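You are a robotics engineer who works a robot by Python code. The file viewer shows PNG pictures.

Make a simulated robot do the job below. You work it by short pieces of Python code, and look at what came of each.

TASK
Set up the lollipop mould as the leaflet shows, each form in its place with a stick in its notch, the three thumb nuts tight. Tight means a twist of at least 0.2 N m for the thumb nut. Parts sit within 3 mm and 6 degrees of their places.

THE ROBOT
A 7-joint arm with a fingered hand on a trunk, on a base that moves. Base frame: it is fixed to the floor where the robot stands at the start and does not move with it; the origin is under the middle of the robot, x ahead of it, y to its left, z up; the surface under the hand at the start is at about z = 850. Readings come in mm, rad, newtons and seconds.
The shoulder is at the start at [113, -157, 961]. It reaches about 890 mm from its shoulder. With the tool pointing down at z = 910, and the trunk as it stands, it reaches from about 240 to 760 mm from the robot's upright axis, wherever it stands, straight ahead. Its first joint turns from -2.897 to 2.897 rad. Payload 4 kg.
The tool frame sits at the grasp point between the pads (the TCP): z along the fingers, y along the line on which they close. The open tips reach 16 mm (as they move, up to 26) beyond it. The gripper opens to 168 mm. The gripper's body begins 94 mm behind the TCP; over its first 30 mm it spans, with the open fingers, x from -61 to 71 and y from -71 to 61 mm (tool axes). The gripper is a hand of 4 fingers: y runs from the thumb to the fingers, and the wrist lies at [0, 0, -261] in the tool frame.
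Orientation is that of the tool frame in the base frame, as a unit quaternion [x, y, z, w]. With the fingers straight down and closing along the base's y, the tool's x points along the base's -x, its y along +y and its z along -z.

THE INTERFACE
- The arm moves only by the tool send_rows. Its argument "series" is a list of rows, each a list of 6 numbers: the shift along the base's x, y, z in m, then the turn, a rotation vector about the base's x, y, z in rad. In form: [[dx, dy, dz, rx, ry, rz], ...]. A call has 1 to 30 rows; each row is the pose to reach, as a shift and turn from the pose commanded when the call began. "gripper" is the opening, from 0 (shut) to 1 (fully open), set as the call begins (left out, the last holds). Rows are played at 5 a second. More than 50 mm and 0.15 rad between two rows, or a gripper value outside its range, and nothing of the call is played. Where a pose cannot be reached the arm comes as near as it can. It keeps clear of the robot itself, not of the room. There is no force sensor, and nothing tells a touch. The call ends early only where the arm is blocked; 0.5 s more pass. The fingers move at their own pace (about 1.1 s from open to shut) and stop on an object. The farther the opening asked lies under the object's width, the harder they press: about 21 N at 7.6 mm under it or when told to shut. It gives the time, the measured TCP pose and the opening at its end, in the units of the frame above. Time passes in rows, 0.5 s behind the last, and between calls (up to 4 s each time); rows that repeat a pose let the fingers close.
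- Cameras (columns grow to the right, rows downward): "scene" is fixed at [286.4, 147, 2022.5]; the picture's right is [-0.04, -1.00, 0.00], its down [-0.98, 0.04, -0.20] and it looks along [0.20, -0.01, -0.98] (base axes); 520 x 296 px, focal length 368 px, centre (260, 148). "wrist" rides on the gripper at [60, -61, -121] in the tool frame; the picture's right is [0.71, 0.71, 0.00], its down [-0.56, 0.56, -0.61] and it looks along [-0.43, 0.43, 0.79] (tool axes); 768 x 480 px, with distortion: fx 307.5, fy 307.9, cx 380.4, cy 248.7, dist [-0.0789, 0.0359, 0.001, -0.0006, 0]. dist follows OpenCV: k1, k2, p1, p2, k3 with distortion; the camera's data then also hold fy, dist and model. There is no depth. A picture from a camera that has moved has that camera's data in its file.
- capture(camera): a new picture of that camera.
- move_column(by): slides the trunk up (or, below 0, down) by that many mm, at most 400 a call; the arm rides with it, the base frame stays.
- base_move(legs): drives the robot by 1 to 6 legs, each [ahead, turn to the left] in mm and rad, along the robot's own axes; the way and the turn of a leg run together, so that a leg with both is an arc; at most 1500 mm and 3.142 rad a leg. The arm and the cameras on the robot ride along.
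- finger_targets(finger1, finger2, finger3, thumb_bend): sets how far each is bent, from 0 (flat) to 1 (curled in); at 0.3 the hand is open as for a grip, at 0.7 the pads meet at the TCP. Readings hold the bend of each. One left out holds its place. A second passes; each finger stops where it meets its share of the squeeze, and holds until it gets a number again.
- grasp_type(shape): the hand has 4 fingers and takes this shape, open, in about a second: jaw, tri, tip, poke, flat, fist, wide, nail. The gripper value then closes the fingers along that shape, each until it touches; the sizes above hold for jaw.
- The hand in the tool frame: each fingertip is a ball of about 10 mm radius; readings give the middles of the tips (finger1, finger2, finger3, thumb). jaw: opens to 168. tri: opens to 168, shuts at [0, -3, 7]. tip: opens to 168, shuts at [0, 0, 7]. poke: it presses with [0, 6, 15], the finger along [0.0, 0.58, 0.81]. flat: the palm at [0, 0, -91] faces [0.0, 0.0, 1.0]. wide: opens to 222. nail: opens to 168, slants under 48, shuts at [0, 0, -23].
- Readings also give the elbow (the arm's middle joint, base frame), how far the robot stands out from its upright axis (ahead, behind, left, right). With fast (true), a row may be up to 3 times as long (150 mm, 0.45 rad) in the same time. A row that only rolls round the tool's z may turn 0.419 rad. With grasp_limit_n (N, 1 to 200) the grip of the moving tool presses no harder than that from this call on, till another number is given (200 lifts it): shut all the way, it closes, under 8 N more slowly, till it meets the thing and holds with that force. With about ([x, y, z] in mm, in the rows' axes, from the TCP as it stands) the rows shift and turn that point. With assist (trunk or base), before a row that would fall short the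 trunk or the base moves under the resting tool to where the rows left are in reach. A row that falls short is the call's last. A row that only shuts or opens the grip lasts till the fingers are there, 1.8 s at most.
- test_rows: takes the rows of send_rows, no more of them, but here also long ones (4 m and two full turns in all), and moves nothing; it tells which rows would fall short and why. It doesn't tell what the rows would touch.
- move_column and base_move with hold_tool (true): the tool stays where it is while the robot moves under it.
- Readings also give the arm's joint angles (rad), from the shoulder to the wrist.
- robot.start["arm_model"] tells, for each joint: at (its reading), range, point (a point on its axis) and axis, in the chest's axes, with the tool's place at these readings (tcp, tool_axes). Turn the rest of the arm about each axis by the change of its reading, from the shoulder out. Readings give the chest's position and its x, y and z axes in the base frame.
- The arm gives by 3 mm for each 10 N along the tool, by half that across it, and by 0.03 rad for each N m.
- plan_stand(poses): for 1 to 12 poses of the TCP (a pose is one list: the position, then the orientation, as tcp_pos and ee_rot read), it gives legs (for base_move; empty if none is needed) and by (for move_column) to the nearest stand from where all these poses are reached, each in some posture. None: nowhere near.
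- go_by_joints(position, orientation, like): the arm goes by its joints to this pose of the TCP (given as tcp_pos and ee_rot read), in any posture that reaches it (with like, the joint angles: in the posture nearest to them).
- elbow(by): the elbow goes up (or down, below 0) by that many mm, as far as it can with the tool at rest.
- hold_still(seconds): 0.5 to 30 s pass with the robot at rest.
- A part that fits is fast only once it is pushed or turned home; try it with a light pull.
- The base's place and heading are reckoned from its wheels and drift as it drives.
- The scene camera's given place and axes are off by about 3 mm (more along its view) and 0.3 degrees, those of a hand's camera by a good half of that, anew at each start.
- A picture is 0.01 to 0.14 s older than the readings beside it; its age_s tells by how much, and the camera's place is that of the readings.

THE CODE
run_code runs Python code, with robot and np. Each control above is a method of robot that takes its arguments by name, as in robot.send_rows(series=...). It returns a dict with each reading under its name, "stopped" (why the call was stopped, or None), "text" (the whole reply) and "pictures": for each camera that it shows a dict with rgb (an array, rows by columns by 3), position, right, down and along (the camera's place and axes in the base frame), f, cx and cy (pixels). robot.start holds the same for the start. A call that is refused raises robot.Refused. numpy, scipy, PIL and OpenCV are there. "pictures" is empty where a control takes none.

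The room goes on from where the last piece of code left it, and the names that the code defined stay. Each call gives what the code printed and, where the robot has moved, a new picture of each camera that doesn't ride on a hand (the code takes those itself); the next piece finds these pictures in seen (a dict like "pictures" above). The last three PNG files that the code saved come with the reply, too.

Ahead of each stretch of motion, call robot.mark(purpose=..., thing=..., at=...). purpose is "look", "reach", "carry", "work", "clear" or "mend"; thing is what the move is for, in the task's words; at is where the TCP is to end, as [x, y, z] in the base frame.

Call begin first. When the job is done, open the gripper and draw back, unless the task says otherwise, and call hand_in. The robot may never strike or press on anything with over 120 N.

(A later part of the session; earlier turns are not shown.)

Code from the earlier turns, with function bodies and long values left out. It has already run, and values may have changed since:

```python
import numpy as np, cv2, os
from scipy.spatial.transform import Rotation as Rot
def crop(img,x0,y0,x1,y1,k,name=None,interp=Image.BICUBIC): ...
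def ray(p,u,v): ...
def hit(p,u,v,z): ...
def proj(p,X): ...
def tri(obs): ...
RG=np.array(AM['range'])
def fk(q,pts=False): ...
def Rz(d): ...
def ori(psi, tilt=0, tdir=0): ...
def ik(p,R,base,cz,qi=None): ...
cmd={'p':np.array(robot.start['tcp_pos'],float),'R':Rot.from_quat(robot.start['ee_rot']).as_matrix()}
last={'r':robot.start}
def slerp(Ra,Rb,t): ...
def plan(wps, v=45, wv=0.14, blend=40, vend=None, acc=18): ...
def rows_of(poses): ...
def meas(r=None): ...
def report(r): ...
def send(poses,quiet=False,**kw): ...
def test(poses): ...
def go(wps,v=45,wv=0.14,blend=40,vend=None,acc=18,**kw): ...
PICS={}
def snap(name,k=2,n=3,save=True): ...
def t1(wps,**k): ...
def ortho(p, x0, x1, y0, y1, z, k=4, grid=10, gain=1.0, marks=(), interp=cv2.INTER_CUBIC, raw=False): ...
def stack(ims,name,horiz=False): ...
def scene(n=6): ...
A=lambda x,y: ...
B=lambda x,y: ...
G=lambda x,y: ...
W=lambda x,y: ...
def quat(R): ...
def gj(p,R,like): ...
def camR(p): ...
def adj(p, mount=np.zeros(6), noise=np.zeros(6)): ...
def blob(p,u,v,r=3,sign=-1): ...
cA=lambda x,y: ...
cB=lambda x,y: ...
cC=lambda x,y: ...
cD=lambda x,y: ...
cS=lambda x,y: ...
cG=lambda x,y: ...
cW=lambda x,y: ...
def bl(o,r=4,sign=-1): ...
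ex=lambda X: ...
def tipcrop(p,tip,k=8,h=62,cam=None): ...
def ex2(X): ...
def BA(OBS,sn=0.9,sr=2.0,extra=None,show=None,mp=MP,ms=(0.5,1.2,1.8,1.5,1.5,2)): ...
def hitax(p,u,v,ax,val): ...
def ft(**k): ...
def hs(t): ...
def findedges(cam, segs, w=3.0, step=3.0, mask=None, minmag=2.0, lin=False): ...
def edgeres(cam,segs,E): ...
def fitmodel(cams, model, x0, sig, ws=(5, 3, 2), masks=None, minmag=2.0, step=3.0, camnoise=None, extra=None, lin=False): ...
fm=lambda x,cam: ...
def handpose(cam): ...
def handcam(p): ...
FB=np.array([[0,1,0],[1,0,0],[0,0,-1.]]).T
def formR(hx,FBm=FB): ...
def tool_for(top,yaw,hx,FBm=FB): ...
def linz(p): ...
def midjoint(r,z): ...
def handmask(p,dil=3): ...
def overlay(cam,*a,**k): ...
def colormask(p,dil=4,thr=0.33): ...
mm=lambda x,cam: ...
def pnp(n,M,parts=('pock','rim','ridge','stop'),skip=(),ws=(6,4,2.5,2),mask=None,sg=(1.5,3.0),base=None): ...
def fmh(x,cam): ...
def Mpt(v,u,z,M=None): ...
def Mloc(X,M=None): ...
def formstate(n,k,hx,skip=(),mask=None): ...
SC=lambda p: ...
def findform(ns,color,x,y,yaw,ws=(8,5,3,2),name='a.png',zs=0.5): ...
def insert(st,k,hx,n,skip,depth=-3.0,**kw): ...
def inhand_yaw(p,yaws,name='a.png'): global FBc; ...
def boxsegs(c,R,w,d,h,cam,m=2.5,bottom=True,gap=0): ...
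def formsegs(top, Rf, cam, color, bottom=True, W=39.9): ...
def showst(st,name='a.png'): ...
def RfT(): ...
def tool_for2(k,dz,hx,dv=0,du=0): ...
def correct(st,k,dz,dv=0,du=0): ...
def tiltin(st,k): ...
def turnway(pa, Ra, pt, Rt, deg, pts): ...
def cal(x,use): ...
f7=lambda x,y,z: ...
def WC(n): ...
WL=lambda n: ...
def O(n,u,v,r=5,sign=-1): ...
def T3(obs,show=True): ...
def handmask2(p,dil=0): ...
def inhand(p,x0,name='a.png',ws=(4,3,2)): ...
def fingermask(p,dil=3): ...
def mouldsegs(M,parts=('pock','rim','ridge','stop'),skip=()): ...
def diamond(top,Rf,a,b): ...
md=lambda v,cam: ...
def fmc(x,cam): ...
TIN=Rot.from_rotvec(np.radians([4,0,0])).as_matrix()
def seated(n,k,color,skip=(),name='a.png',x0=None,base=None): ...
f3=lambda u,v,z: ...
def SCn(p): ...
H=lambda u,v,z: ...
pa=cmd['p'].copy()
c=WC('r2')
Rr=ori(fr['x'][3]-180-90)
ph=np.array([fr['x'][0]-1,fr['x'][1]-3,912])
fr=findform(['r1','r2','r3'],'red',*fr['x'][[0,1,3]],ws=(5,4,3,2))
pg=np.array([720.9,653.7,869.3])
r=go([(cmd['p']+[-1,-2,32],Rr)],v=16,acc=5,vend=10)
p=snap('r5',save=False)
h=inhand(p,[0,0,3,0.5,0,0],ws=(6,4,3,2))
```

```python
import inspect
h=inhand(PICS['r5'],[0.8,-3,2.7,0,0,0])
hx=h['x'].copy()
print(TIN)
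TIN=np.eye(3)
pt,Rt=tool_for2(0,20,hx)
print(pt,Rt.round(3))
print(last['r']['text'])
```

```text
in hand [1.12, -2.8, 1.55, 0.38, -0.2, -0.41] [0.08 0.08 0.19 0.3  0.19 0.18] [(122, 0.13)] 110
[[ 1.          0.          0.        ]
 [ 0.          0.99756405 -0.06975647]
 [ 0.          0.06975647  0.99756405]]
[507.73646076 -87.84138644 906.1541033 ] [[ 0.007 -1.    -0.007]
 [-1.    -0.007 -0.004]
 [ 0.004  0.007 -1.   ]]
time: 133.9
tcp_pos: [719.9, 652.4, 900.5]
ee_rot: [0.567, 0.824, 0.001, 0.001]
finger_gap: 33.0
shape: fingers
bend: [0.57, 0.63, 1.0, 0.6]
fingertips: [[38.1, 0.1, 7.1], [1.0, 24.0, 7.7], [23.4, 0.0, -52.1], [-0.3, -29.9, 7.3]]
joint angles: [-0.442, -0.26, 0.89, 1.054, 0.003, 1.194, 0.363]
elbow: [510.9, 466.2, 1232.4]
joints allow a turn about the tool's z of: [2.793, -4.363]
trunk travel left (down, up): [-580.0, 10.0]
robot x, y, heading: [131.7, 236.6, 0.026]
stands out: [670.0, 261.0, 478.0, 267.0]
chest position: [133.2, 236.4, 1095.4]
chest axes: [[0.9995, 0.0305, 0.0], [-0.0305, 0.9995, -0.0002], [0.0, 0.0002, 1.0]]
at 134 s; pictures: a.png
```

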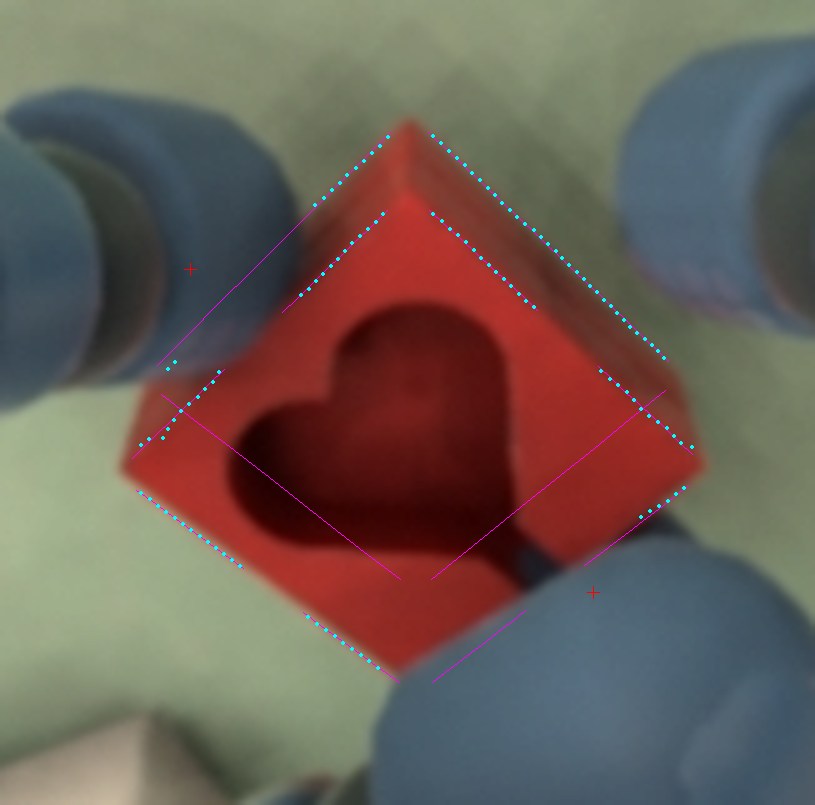

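```python
pt,Rt=tool_for2(0,26,hx)
pa,Ra=cmd['p'].copy(),cmd['R'].copy()
wps=turnway(pa,Ra,pt,Rt,-200.3,[(0.0,(716,647,940)),(0.03,(698,622,1015)),(0.10,(660,560,1034)),(0.28,(610,410,1034)),(0.75,(550,80,985)),(1.0,pt+[0,0,25]),(1.0,pt)])
poses=plan(wps,v=45,wv=0.14,blend=40,vend=8)
print(len(poses),test(poses))
for p_,R_ in poses[::2]: print(p_.round(0), np.degrees(np.arctan2(R_[1,0],R_[0,0])).round(0))
```

```text
32 would fall short: row 14, 15, 16 (row 14: joint 7 at its end (1 is at the shoulder); short by 5.0 mm and 0.628 rad; another posture of the arm reaches the last pose; with assist the robot looks for a place from which the rows are in reach)
fingertips at the last pose, as now bent (base frame): [[508.0, -126.0, 905.0], [484.0, -88.0, 904.0], [508.0, -110.0, 964.0], [538.0, -88.0, 905.0]]
[719. 650. 913.] 111.0
[706. 634. 980.] 108.0
[ 674.  583. 1027.] 96.0
[ 645.  516. 1034.] 81.0
[ 624.  452. 1034.] 65.0
[ 607.  391. 1031.] 49.0
[ 597.  336. 1023.] 34.0
[ 587.  281. 1015.] 18.0
[ 577.  227. 1007.] 3.0
[567. 172. 999.] -13.0
[557. 117. 991.] -29.0
[546.  64. 980.] -44.0
[533.  11. 965.] -60.0
[520. -40. 951.] -75.0
[510. -79. 940.] -87.0
[508. -88. 918.] -90.0
at 134 s; pictures: scene
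```

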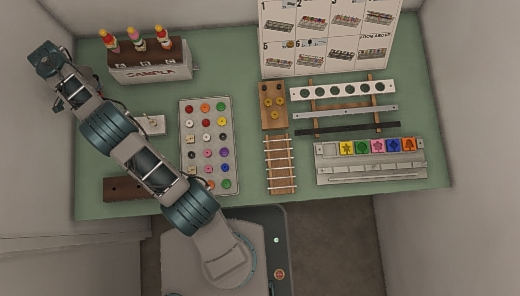

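```python
for name,pts in [('a',[(0.0,(716,647,940)),(0.03,(698,622,1015)),(0.10,(660,560,1030)),(0.22,(600,420,1030)),(0.6,(550,80,960)),(1.0,pt+[0,0,20]),(1.0,pt)]),
                 ('b',[(0.0,(716,647,940)),(0.0,(698,622,1015)),(0.0,(660,560,1030)),(0.1,(560,460,1030)),(0.5,(540,150,960)),(1.0,pt+[0,0,20]),(1.0,pt)]),
                 ('c',[(0.0,(716,647,940)),(0.1,(698,622,1015)),(0.2,(660,560,1030)),(0.4,(560,480,1030)),(0.8,(560,150,950)),(1.0,pt+[0,0,20]),(1.0,pt)]),
                 ]:
    wps=turnway(pa,Ra,pt,Rt,-200.3,pts); poses=plan(wps,v=45,wv=0.14,blend=40,vend=8)
    print(name,len(poses),test(poses))
```

```text
a 32 would fall short: row 14 (row 14: joint 5, 7 at its end (1 is at the shoulder); short by 1.0 mm and 0.105 rad; another posture of the arm reaches the last pose; with assist the robot looks for a place from which the rows are in reach)
fingertips at the last pose, as now bent (base frame): [[508.0, -126.0, 905.0], [484.0, -88.0, 904.0], [508.0, -110.0, 964.0], [538.0, -88.0, 905.0]]
b 35 would fall short: row 16, 17, 18 (row 16: joint 7 at its end (1 is at the shoulder); short by 5.0 mm and 0.663 rad; another posture of the arm reaches the last pose; with assist the robot looks for a place from which the rows are in reach)
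fingertips at the last pose, as now bent (base frame): [[508.0, -126.0, 905.0], [484.0, -88.0, 904.0], [508.0, -110.0, 964.0], [538.0, -88.0, 905.0]]
c 31 would fall short: row 14, 15, 16 (row 14: joint 7 at its end (1 is at the shoulder); short by 8.0 mm and 0.559 rad; another posture of the arm reaches the last pose; with assist the robot looks for a place from which the rows are in reach)
fingertips at the last pose, as now bent (base frame): [[508.0, -126.0, 905.0], [484.0, -88.0, 904.0], [508.0, -110.0, 964.0], [538.0, -88.0, 905.0]]
at 134 s; pictures: scene
```

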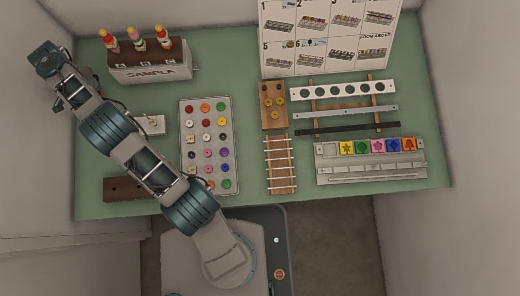

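```python
print(robot.start['arm_model'])
print(RG)
print(ik(pt,Rt,(133.2,236.4,0.0305),1095.4))
for k_,p_ in PICS.items():
    if 'q' in p_: print(k_,np.round(p_['tcp']),np.round(np.degrees(np.arctan2(p_['R'][1,0],p_['R'][0,0]))),p_['q'],p_.get('chest'))
```

```text
{'at': [1.24302, -1.04458, -0.14277, 1.66504, -0.02443, 1.61897, -1.74498], 'range': [[-2.86234, 2.86234], [-2.35619, 2.35619], [-1.46608, 2.05949], [0.03491, 2.56563], [-1.46608, 1.46608], [-2.00713, 2.00713], [-3.00197, 3.00197]], 'point': [[60.0, 0.0, -159.7], [113.4, -157.1, -79.7], [113.4, -157.1, 0.1], [111.8, -156.8, 264.8], [317.2, -198.1, 310.9], [390.9, -211.1, 314.6], [390.9, -211.1, 244.6]], 'axis': [[0.0, 0.0, -1.0], [0.0, 0.0, -1.0], [0.1972, 0.9804, 0.0], [0.1972, 0.9804, 0.0], [0.0474, -0.0096, -0.9988], [0.1733, 0.9849, -0.0012], [0.0, -0.0012, -1.0]], 'slides': [False, False, False, False, False, False, False], 'tcp': [390.9, -211.4, 53.8], 'tool_axes': [[-1.0, 0.0, 0.0], [0.0, 1.0, -0.0012], [0.0, -0.0012, -1.0]]}
[[-2.86234  2.86234]
 [-2.35619  2.35619]
 [-1.46608  2.05949]
 [ 0.03491  2.56563]
 [-1.46608  1.46608]
 [-2.00713  2.00713]
 [-3.00197  3.00197]]
(array([-0.59,  1.78,  0.67,  1.41,  0.02,  1.07,  1.96]), np.float64(0.0))
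L1 [ 785. -171. 1040.] 117.0 [0.808, -0.883, 1.063, 0.147, 0.824, 1.349, -1.319] [0.3, -0.1, 1040.9]
L2 [ 775.   12. 1033.] 132.0 [0.728, -1.087, 0.977, 0.332, 0.738, 1.323, -1.187] [0.8, -0.7, 1042.8]
g1 [706. 144. 995.] 98.0 [-0.295, 0.012, 0.665, 0.929, 0.433, 1.44, -0.297] [-0.1, 0.1, 1039.2]
g2 [689. 179. 939.] 82.0 [-0.318, -0.033, 0.819, 1.058, 0.29, 1.297, 0.213] [0.1, -0.9, 1096.5]
g3 [692. 180. 876.] 82.0 [-0.323, -0.026, 0.925, 1.093, 0.239, 1.162, 0.271] [0.1, -0.6, 1096.5]
g4 [692. 180. 922.] 82.0 [-0.302, 0.03, 0.794, 1.157, 0.014, 1.192, 0.403] [0.2, -0.6, 1096.5]
g5 [692. 180. 922.] 82.0 [-0.302, 0.03, 0.794, 1.157, 0.016, 1.192, 0.401] [0.2, -0.6, 1096.5]
g6 [692. 180. 922.] 82.0 [-0.302, 0.03, 0.794, 1.157, 0.016, 1.192, 0.401] [0.2, -0.6, 1096.5]
g7 [692. 180. 922.] 82.0 [-0.302, 0.03, 0.794, 1.157, 0.016, 1.192, 0.401] [0.2, -0.6, 1096.5]
g8 [690. 180. 868.] 82.0 [-0.302, 0.033, 0.867, 1.22, -0.005, 1.054, 0.415] [0.2, -0.6, 1096.5]
g9 [691. 180. 873.] 82.0 [-0.302, 0.033, 0.859, 1.22, -0.007, 1.059, 0.415] [-1.3, 0.3, 1096.2]
g10 [692. 180. 905.] 82.0 [-0.3, 0.031, 0.808, 1.192, -0.007, 1.14, 0.417] [0.6, 0.6, 1097.5]
g11 [675. 182. 877.] 82.0 [-0.309, 0.031, 0.789, 1.328, -0.005, 1.023, 0.426] [0.7, 0.6, 1097.5]
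g12 [693. 179. 869.] 81.0 [-0.298, 0.031, 0.869, 1.215, -0.005, 1.058, 0.422] [0.7, 0.6, 1097.5]
g13 [692. 180. 870.] 81.0 [-0.3, 0.031, 0.866, 1.216, -0.003, 1.056, 0.422] [0.3, 0.6, 1097.5]
g14 [693. 179. 895.] 81.0 [-0.298, 0.031, 0.827, 1.192, -0.007, 1.121, 0.424] [0.7, 0.7, 1097.5]
m1 [ 510. -187.  909.] 91.0 [0.307, 0.164, 0.187, 2.173, -0.04, 0.74, -0.463] [-0.2, 0.1, 1096.8]
m2 [ 510. -185.  890.] 91.0 [0.3, 0.161, 0.225, 2.204, -0.03, 0.663, -0.468] [-0.2, 0.0, 1096.8]
m3 [ 510. -185.  885.] 91.0 [0.3, 0.161, 0.239, 2.21, -0.03, 0.642, -0.466] [-0.2, -0.1, 1096.9]
m4 [ 510. -185.  885.] 91.0 [0.302, 0.161, 0.239, 2.21, -0.03, 0.642, -0.468] [-0.3, 0.0, 1096.8]
m5 [ 510. -186.  885.] 91.0 [0.302, 0.161, 0.241, 2.208, -0.031, 0.642, -0.469] [-0.5, 0.2, 1096.9]
m6 [ 509. -186.  886.] 91.0 [0.304, 0.161, 0.243, 2.204, -0.031, 0.646, -0.469] [-0.2, 0.1, 1096.8]
m7 [ 510. -187.  885.] 91.0 [0.305, 0.162, 0.243, 2.204, -0.03, 0.644, -0.471] [-0.2, 0.0, 1096.8]
o1 [548. 170. 905.] 83.0 [-0.337, 0.051, 0.304, 2.021, -0.07, 0.794, 0.468] [-0.1, 0.1, 1096.8]
o2 [550. 172. 869.] 83.0 [-0.337, 0.049, 0.396, 2.044, -0.063, 0.681, 0.459] [-0.1, 0.2, 1096.8]
o3 [551. 171. 870.] 83.0 [-0.337, 0.049, 0.393, 2.046, -0.063, 0.681, 0.459] [-0.2, 0.1, 1096.8]
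o4 [549. 173. 898.] 83.0 [-0.335, 0.049, 0.321, 2.025, -0.068, 0.773, 0.466] [-0.2, 0.1, 1096.8]
o5 [ 520. -335.  909.] 91.0 [0.531, 0.183, 0.503, 1.702, -0.072, 0.96, -0.679] [-0.2, -0.1, 1096.8]
o6 [ 518. -335.  889.] 91.0 [0.529, 0.183, 0.534, 1.724, -0.066, 0.908, -0.686] [-0.1, -0.1, 1096.8]
o7 [ 517. -335.  885.] 91.0 [0.529, 0.183, 0.541, 1.728, -0.066, 0.894, -0.688] [-0.2, 0.0, 1096.8]
o8 [ 517. -335.  884.] 91.0 [0.529, 0.183, 0.541, 1.73, -0.065, 0.894, -0.688] [-0.2, -0.1, 1096.8]
o9 [ 525. -335.  887.] 92.0 [0.524, 0.178, 0.559, 1.695, -0.066, 0.909, -0.675] [-0.1, -0.1, 1096.8]
o10 [ 528. -335.  886.] 91.0 [0.524, 0.176, 0.565, 1.686, -0.068, 0.913, -0.672] [-0.1, -0.1, 1096.8]
y1 [401. 164. 905.] 150.0 [-0.274, -0.318, -0.119, 2.559, 0.005, 0.702, -0.456] [-0.2, -0.1, 1096.5]
y2 [400. 164. 870.] 150.0 [-0.168, -0.496, 0.035, 2.567, 0.003, 0.539, -0.384] [-0.2, 0.2, 1096.6]
y3 [401. 165. 871.] 150.0 [-0.164, -0.496, 0.03, 2.567, 0.002, 0.541, -0.386] [-0.3, 0.1, 1096.6]
y4 [399. 163. 901.] 150.0 [-0.035, -0.707, -0.042, 2.494, 0.003, 0.689, -0.307] [-0.2, 0.4, 1096.3]
y5 [ 516. -136.  909.] 69.0 [0.501, -0.351, 0.112, 2.269, 0.035, 0.654, 0.185] [0.5, 0.3, 1096.3]
y6 [ 516. -135.  892.] 70.0 [0.489, -0.358, 0.161, 2.292, 0.056, 0.585, 0.183] [0.6, 0.5, 1096.3]
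y7 [ 512. -133.  887.] 70.0 [0.489, -0.353, 0.173, 2.299, 0.047, 0.576, 0.192] [0.4, 0.3, 1096.3]
y8 [ 512. -134.  886.] 70.0 [0.489, -0.353, 0.173, 2.3, 0.047, 0.572, 0.192] [0.4, 0.3, 1096.3]
y9 [ 522. -143.  886.] 70.0 [0.499, -0.34, 0.206, 2.251, 0.045, 0.59, 0.171] [0.2, 0.3, 1096.3]
p1 [476. 172. 869.] 97.0 [0.003, -0.552, 0.253, 2.262, -0.059, 0.604, 0.469] [0.5, 0.4, 1096.3]
p2 [475. 172. 898.] 97.0 [0.003, -0.55, 0.166, 2.244, -0.065, 0.709, 0.475] [0.3, 0.3, 1096.3]
p3 [ 512. -237.  907.] -89.0 [0.272, 0.278, 0.297, 2.025, 0.04, 0.803, 2.538] [0.5, -0.0, 1096.5]
p4 [ 516. -239.  890.] -89.0 [0.274, 0.283, 0.353, 2.014, 0.028, 0.763, 2.548] [0.5, 0.2, 1096.5]
p5 [ 516. -238.  885.] -89.0 [0.274, 0.283, 0.361, 2.019, 0.028, 0.747, 2.546] [0.4, 0.3, 1096.5]
p6 [ 516. -238.  885.] -89.0 [0.278, 0.284, 0.367, 2.014, 0.019, 0.754, 2.548] [0.4, 0.3, 1096.5]
b1 [558. 119. 994.] 11.0 [0.436, -0.157, -0.342, 2.391, 0.002, 1.087, 1.121] [133.5, 236.0, 1095.4]
b2 [897. 270. 934.] -178.0 [0.239, -0.339, 0.848, 1.021, 0.024, 1.119, -1.492] [133.4, 236.3, 1095.4]
b3 [914. 308. 871.] -178.0 [0.164, -0.311, 1.028, 0.923, 0.037, 1.037, -1.454] [133.2, 236.2, 1095.4]
b4 [904. 268. 908.] -178.0 [0.225, -0.314, 0.911, 1.005, 0.019, 1.072, -1.497] [133.2, 236.2, 1095.4]
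b5 [ 514. -289.  911.] 79.0 [1.103, -0.14, 0.593, 1.548, 0.148, 0.942, -0.862] [133.1, 235.9, 1095.7]
b6 [ 514. -288.  892.] 80.0 [1.115, -0.133, 0.614, 1.581, 0.093, 0.883, -0.859] [133.2, 236.0, 1095.7]
b7 [ 513. -288.  884.] 80.0 [1.115, -0.131, 0.627, 1.587, 0.091, 0.864, -0.857] [133.1, 236.0, 1095.7]
b8 [ 513. -288.  884.] 80.0 [1.115, -0.131, 0.627, 1.587, 0.091, 0.864, -0.857] [133.1, 236.0, 1095.7]
r1 [590. 451. 993.] 109.0 [-0.141, -0.497, -0.04, 2.11, -0.005, 1.065, 0.344] [133.2, 236.2, 1095.4]
r2 [ 590.  426. 1030.] 109.0 [-0.101, -0.487, -0.127, 2.066, -0.009, 1.196, 0.298] [133.2, 236.3, 1095.4]
r3 [718. 650. 912.] 111.0 [-0.436, -0.264, 0.869, 1.056, 0.005, 1.216, 0.365] [133.2, 236.3, 1095.4]
r4 [721. 655. 870.] 111.0 [-0.44, -0.262, 0.949, 1.061, 0.003, 1.129, 0.365] [133.2, 236.4, 1095.4]
r5 [720. 652. 900.] 111.0 [-0.442, -0.26, 0.89, 1.054, 0.003, 1.194, 0.363] [133.2, 236.4, 1095.4]
at 134 s; pictures: none, as the robot has not moved
```

```python
for q_ in [(716,647,940),(698,622,1015),(680,590,1025),(660,560,1030),(600,480,1030)]:
    qq,e=ik(q_,Ra,(133.2,236.4,0.0305),1095.4); print(q_,qq,qq[2]+qq[3])
V={'d':[(0.0,(712,642,945)),(0.0,(680,600,1010)),(0.0,(645,560,1024)),(0.0,(570,480,1024)),(0.05,(540,380,990)),(0.5,(540,150,940)),(1.0,pt+[0,0,20]),(1.0,pt)],
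   'e':[(0.0,(712,642,945)),(0.0,(680,600,1010)),(0.0,(645,560,1024)),(0.0,(570,480,1024)),(0.0,(540,380,990)),(0.0,(540,150,940)),(1.0,pt+[0,0,20]),(1.0,pt)],
   'f':[(0.0,(712,642,945)),(0.0,(680,600,1010)),(0.0,(645,560,1024)),(0.1,(570,480,1024)),(0.3,(540,380,990)),(0.8,(540,150,940)),(1.0,pt+[0,0,20]),(1.0,pt)],
   }
for name,pts in V.items():
    wps=turnway(pa,Ra,pt,Rt,-200.3,pts); poses=plan(wps,v=45,wv=0.14,blend=40,vend=8)
    print(name,len(poses),test(poses).split('\n')[0])
```

```text
(716, 647, 940) [-0.63  0.    0.8   1.07 -0.    1.27  0.29] 1.87
(698, 622, 1015) [-0.62  0.    0.61  1.13 -0.    1.4   0.28] 1.7399999999999998
(680, 590, 1025) [-0.6   0.    0.45  1.34 -0.    1.34  0.26] 1.79
(660, 560, 1030) [-0.13 -0.62  0.41  1.4  -0.    1.34  0.4 ] 1.8099999999999998
(600, 480, 1030) [ 0.59 -1.45  0.41  1.4  -0.    1.34  0.52] 1.8099999999999998
d 37 would fall short: row 17, 18, 19 (row 17: joint 7 at its end (1 is at the shoulder); short by 4.0 mm and 0.681 rad; another posture of the arm reaches the last pose; with assist the robot looks for a place from which the rows are in reach)
e 39 would fall short: row 17, 18, 19, 20 (row 17: joint 7 at its end (1 is at the shoulder); short by 7.0 mm and 0.07 rad; another posture of the arm reaches the last pose; with assist the robot looks for a place from which the rows are in reach)
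f 34 would fall short: row 15, 16, 17 (row 15: joint 7 at its end (1 is at the shoulder); short by 8.0 mm and 0.576 rad; another posture of the arm reaches the last pose; with assist the robot looks for a place from which the rows are in reach)
at 134 s; pictures: scene
```

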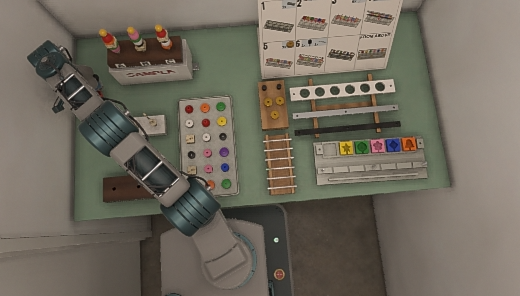

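```python
def rows_of(poses):
    out=[]; prev=np.zeros(3)
    for p_,R_ in poses:
        w=Rot.from_matrix(R_@cmd['R'].T).as_rotvec(); a=np.linalg.norm(w)
        if a>1e-6:
            c_=[w*(a+2*np.pi*k)/a for k in (-1,0,1)]; w=min(c_,key=lambda z:np.linalg.norm(z-prev))
        prev=w; out.append([float(x) for x in np.r_[(p_-cmd['p'])/1000,w]])
    return out
V['g']=[(0.0,(716,647,940)),(0.03,(698,622,1015)),(0.10,(660,560,1034)),(0.28,(600,410,1030)),(0.75,(545,80,975)),(1.0,pt+[0,0,22]),(1.0,pt)]
for name,pts in V.items():
    wps=turnway(pa,Ra,pt,Rt,-200.3,pts); poses=plan(wps,v=45,wv=0.14,blend=40,vend=8)
    print(name,len(poses),test(poses).split('\n')[0])
```

```text
d 37 every row is in reach
e 39 would fall short: row 17, 18, 19, 20 (row 17: joint 7 at its end (1 is at the shoulder); short by 7.0 mm and 0.07 rad; another posture of the arm reaches the last pose; with assist the robot looks for a place from which the rows are in reach)
f 34 every row is in reach
g 32 every row is in reach
at 134 s; pictures: scene
```

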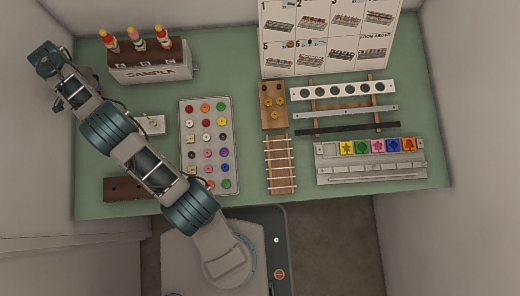

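```python
wps=turnway(pa,Ra,pt,Rt,-200.3,V['g']); poses=plan(wps,v=48.5,wv=0.148,blend=40,vend=9)
print(len(poses),test(poses).split('\n')[0])
robot.mark(purpose='carry',thing='red form',at=[float(x) for x in tool_for2(0,-3,hx)[0]])
r=send(poses)
ft(finger1=0.0)
p=snap('r6')
```

```text
30 every row is in reach
t 140.3 stop None tcp [508.3 -88.6 912.1] err [ 0.6 -0.8 -0.1] [-6.3  3.2  1.2] gap 33.1 q [0.51 0.49 0.14 2.22 0.02 0.78 2.15] chest [133.2, 236.0, 1095.9]
t 141.5 None [0.39, 0.62, 1.0, 0.6] [[74.6, -0.2, 8.4], [-0.2, 25.9, 8.3], [23.4, 0.0, -52.1], [-0.3, -28.0, 4.0]] 64.7 fingers [508.5, -88.5, 912.4]
at 142 s; pictures: scene, r6.png
```

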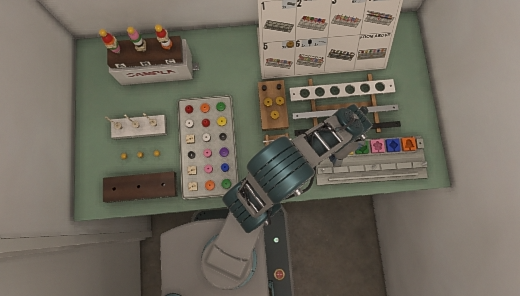

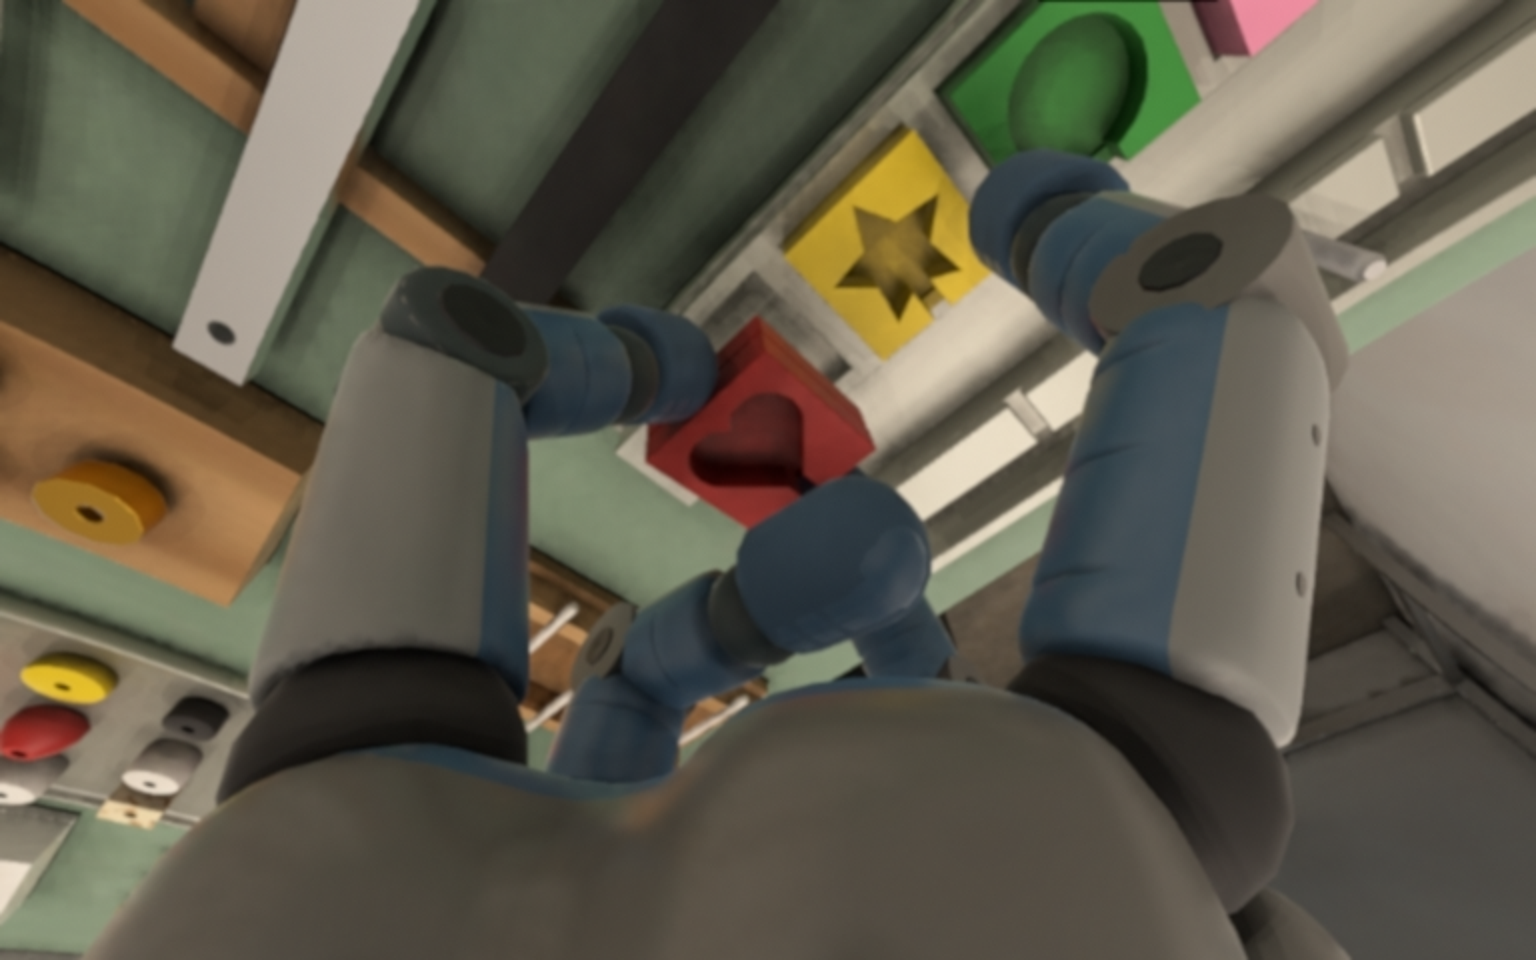

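```python
r=robot.hold_still(seconds=0.5); last['r']=r; print(r['bend'],r['fingertips'],r['tcp_pos'])
p=snap('r7')
h=inhand(p,[1.1,-1,1.5,0,0,0]); hx=h['x'].copy()
st=formstate('r7',0,hx,skip=(1,2,3,4,5)); showst(st,'b.png')
```

```text
[0.37, 0.62, 1.0, 0.6] [[79.5, 0.0, 6.8], [-0.2, 25.9, 8.3], [23.4, 0.0, -52.1], [-0.2, -27.2, 5.4]] [508.5, -88.4, 912.4]
in hand [1.28, 0.21, 1.05, 8.47, -0.21, 0.13] [0.09 0.09 0.21 0.29 0.23 0.2 ] [(112, 0.15)] 94
r7 pnp [(191, 0.13)] [[ 0.8  0.9  0.2 -2.8  0.1  2.9]] hand-cmd [0.91 0.15 0.12] [-7.   2.2  3.7] | bottom rel. pocket [ 0.37 -0.15 26.82] deg [-0.41 -7.96 -0.28]
at 142 s; pictures: scene, r7.png, a.png, b.png
```

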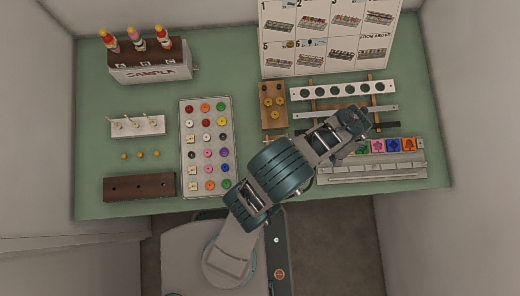

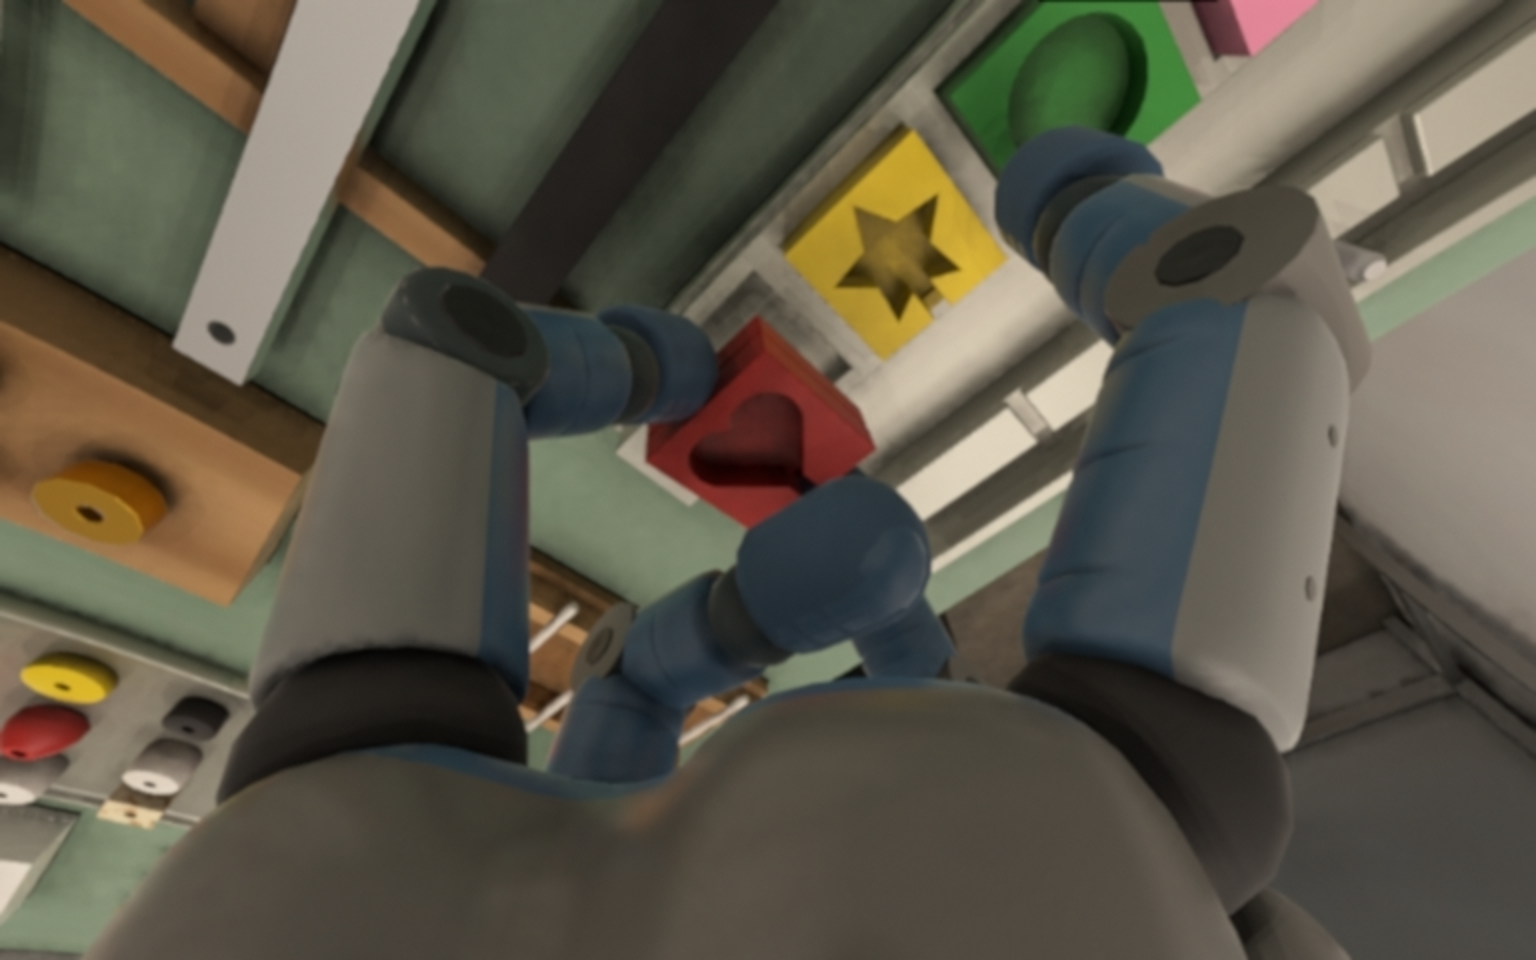

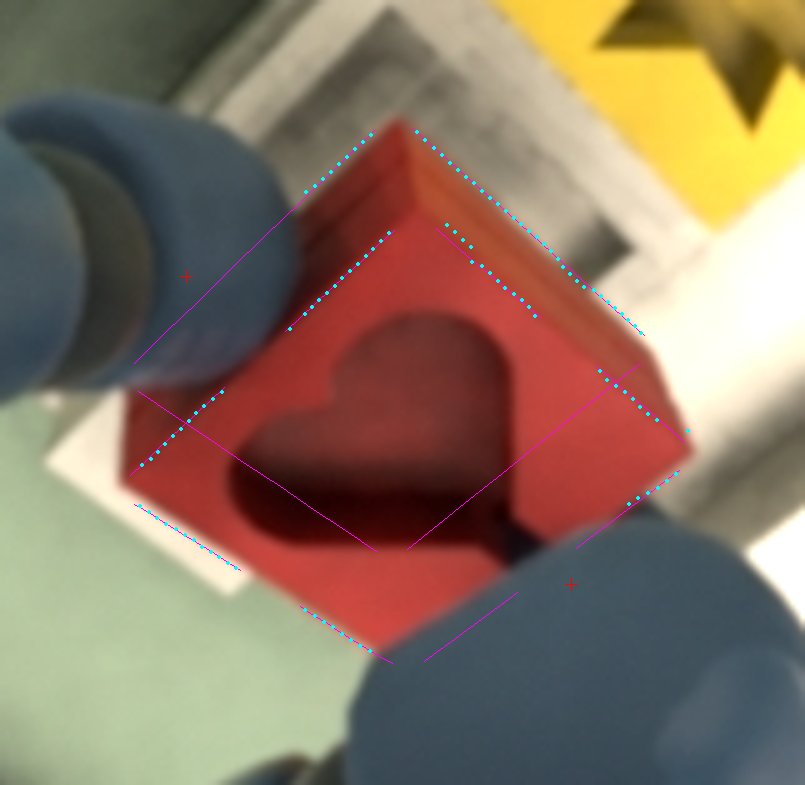

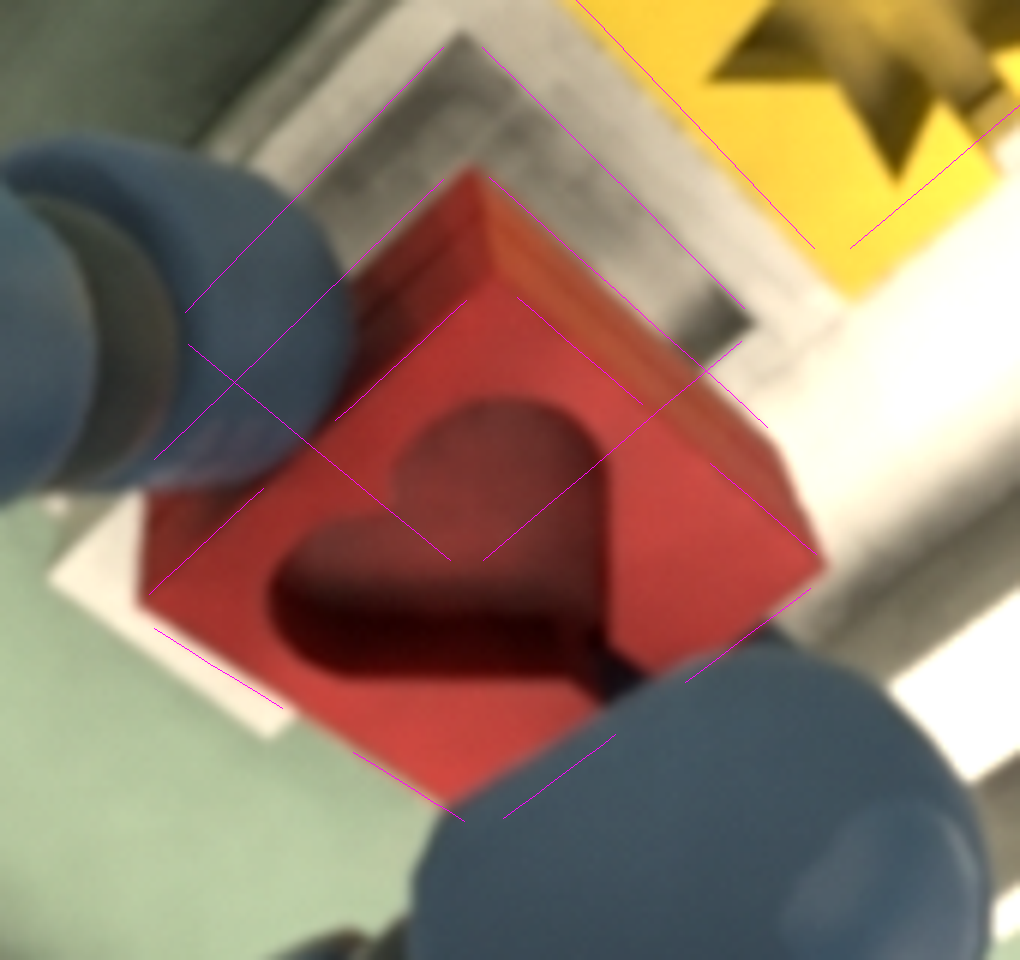

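```python
r=robot.hold_still(seconds=1.0); last['r']=r; print(r['time'],r['bend'],r['fingertips'],r['tcp_pos'])
p=snap('r8',save=False)
h=inhand(p,list(hx)); hx=h['x'].copy()
st=formstate('r8',0,hx,skip=(1,2,3,4,5))
```

```text
143.0 [0.37, 0.62, 1.0, 0.6] [[79.5, 0.0, 6.8], [-0.2, 25.9, 8.3], [23.4, 0.0, -52.1], [-0.2, -27.2, 5.4]] [508.5, -88.4, 912.4]
in hand [1.26, 0.21, 1.09, 8.59, -0.2, 0.19] [0.08 0.09 0.21 0.29 0.22 0.2 ] [(111, 0.16)] 89
r8 pnp [(192, 0.12)] [[ 0.8  0.9  0.2 -3.   0.1  3.1]] hand-cmd [0.9  0.16 0.11] [-7.1  2.2  3.9] | bottom rel. pocket [ 0.4  -0.12 26.78] deg [-0.42 -8.08 -0.34]
at 143 s; pictures: scene, a.png
```

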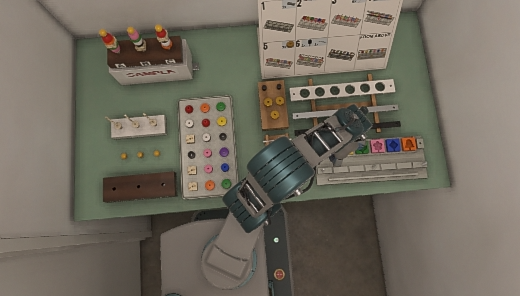

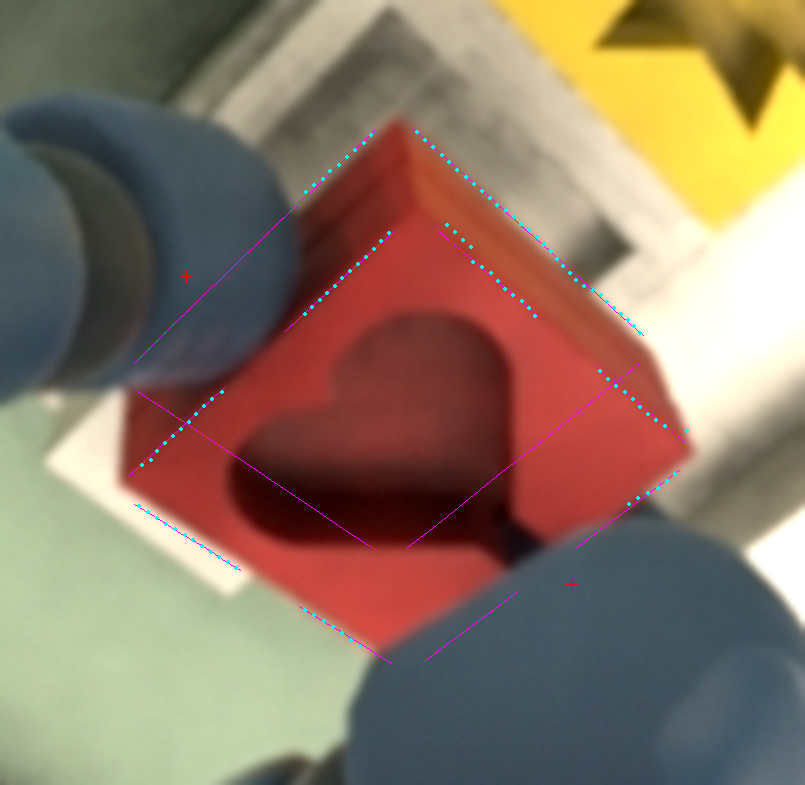

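```python
r=ft(finger1=0.0); print(r['text'][:600])
```

```text
t 144.3 None [0.17, 0.64, 1.0, 0.59] [[110.2, -0.1, -5.4], [0.5, 22.6, 7.3], [23.4, 0.0, -52.1], [-0.2, -31.6, 5.0]] 99.8 fingers [508.5, -88.4, 912.4]
time: 144.3
tcp_pos: [508.5, -88.4, 912.4]
ee_rot: [0.71, -0.704, 0.0, 0.007]
finger_gap: 99.8
shape: fingers
bend: [0.17, 0.64, 1.0, 0.59]
fingertips: [[110.2, -0.1, -5.4], [0.5, 22.6, 7.3], [23.4, 0.0, -52.1], [-0.2, -31.6, 5.0]]
joint angles: [0.506, 0.49, 0.14, 2.22, 0.021, 0.778, 2.154]
elbow: [381.7, 104.5, 1351.7]
trunk travel left (down, up): [-580.0, 10.0]
robot x, y, heading: [131.7, 236.6, 0.026]
stands out: [448.0, 261.0, 267.0, 459.0]
chest position: [133.2, 236.1, 1095.9]
chest axes: [[0.9995, 0.0305, 0.0], [-0.0305, 0.9995, 0.0001], [0.0, -0.0001, 1.0]]
at 144 s; pictures: scene
```

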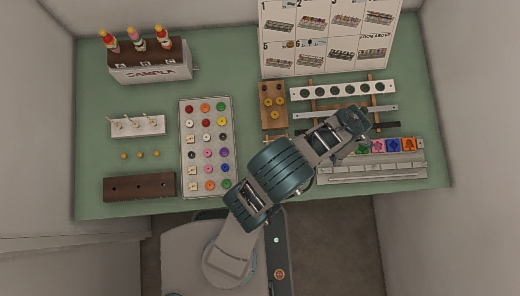

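```python
r=robot.hold_still(seconds=0.5); last['r']=r; print(r['time'],r['bend'],r['fingertips'],r['tcp_pos'])
p=snap('r9',save=True)
best=None
for x0 in ([1.2,-4,1.5,4,0,0],[1.2,-4,1.5,9,0,0],[1.2,-3,1.5,0,0,0]):
    h_=inhand(p,x0,name=None)
    if best is None or h_['score']>best['score']: best=h_
h=inhand(p,list(best['x'])); hx=h['x'].copy()
st=formstate('r9',0,hx,skip=(1,2,3,4,5))
```

```text
144.8 [0.17, 0.64, 1.0, 0.59] [[111.2, 0.3, -5.4], [0.5, 22.6, 7.3], [23.4, 0.0, -52.1], [-0.2, -31.6, 5.0]] [508.5, -88.4, 912.4]
in hand [1.23, -3.01, 1.2, 6.04, -0.15, 0.14] [0.08 0.08 0.2  0.28 0.24 0.2 ] [(121, 0.17)] 94
in hand [1.22, -3.01, 1.21, 6.05, -0.15, 0.14] [0.08 0.08 0.2  0.28 0.24 0.2 ] [(122, 0.17)] 96
in hand [1.23, -3.01, 1.2, 6.03, -0.15, 0.13] [0.08 0.08 0.2  0.28 0.24 0.2 ] [(121, 0.17)] 94
in hand [1.23, -3.01, 1.2, 6.04, -0.15, 0.14] [0.08 0.08 0.2  0.28 0.24 0.2 ] [(121, 0.17)] 94
r9 pnp [(167, 0.14)] [[ 0.7  0.9  0.3 -1.4 -0.7  2.6]] hand-cmd [0.91 0.41 0.26] [-5.5  1.3  3.4] | bottom rel. pocket [ 2.87  0.17 26.7 ] deg [-0.38 -5.58 -0.33]
at 145 s; pictures: scene, r9.png, a.png
```

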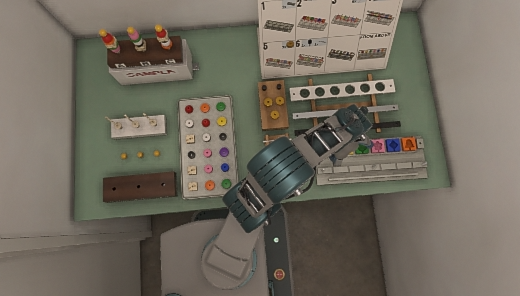

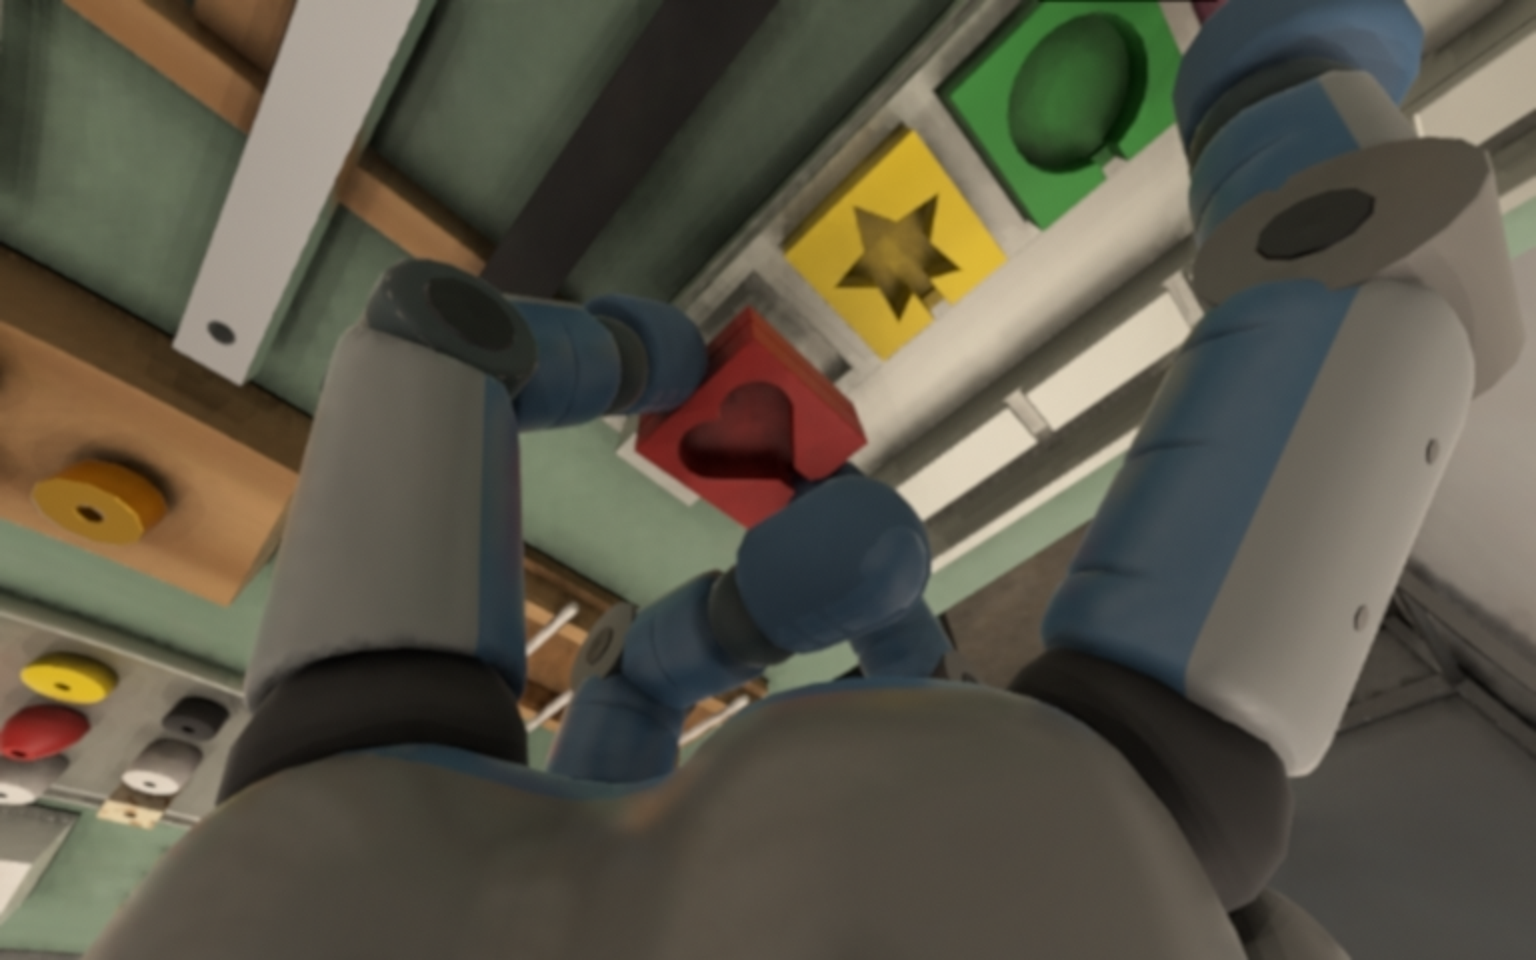

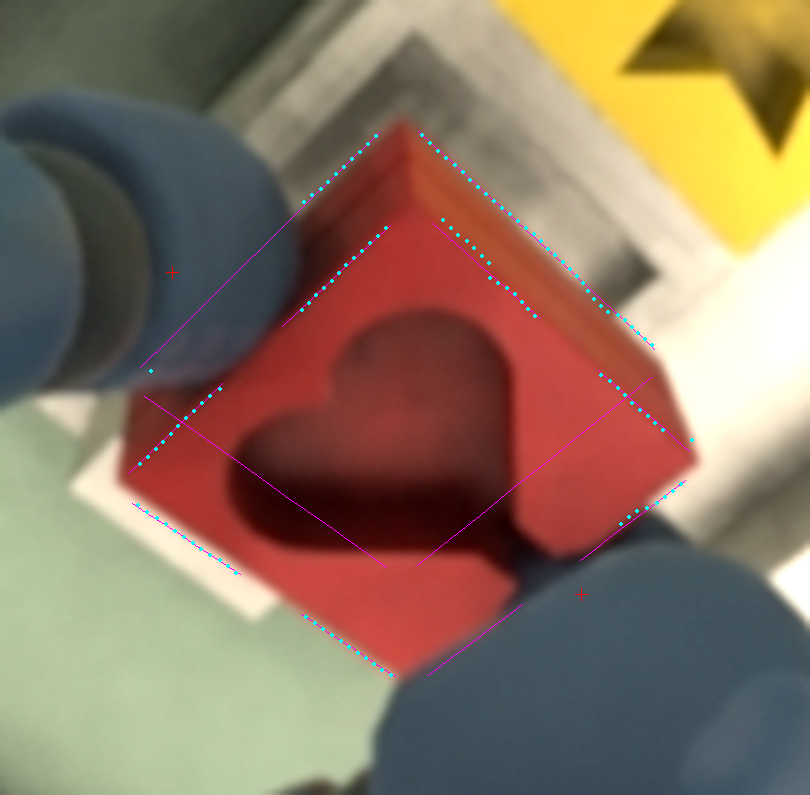

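```python
TIN=Rot.from_rotvec(np.radians([-0.6,0,0])).as_matrix()
pn,Rn=correct(st,0,2.5)
print(pn,np.degrees(Rot.from_matrix(Rn@cmd['R'].T).as_rotvec()))
go([(pn+[0,0,8],Rn),(pn,Rn)],v=12,wv=0.06,blend=6,vend=4)
p=snap('r10',save=False)
h=inhand(p,list(hx)); hx=h['x'].copy()
st=formstate('r10',0,hx,skip=(1,2,3,4,5)); showst(st,'b.png')
```

```text
[506.72716276 -87.97365455 888.32189655] [-0.29987523  5.57793728  0.30428183]
t 145.8 stop None tcp [506.9 -88.2 888.1] err [ 0.2 -0.2 -0.2] [-1.4  4.9  1.5] gap 100.3 q [0.48 0.44 0.26 2.17 0.13 0.77 2.15] chest [133.4, 236.0, 1095.9]
in hand [-1.6, -0.85, 8.24, 7.08, -9.04, 1.5] [0.12 0.1  0.28 0.35 0.31 0.21] [(121, 0.3)] 65
r10 pnp [(98, 0.09)] [[ 1.4  0.5  0.7  0.3 -0.5  2.3]] hand-cmd [1.35 0.23 0.62] [-0.6  2.6  3.3] | bottom rel. pocket [-2.13  5.39 -3.75] deg [ 8.46 -0.98 -1.86]
at 146 s; pictures: scene, a.png, b.png
```

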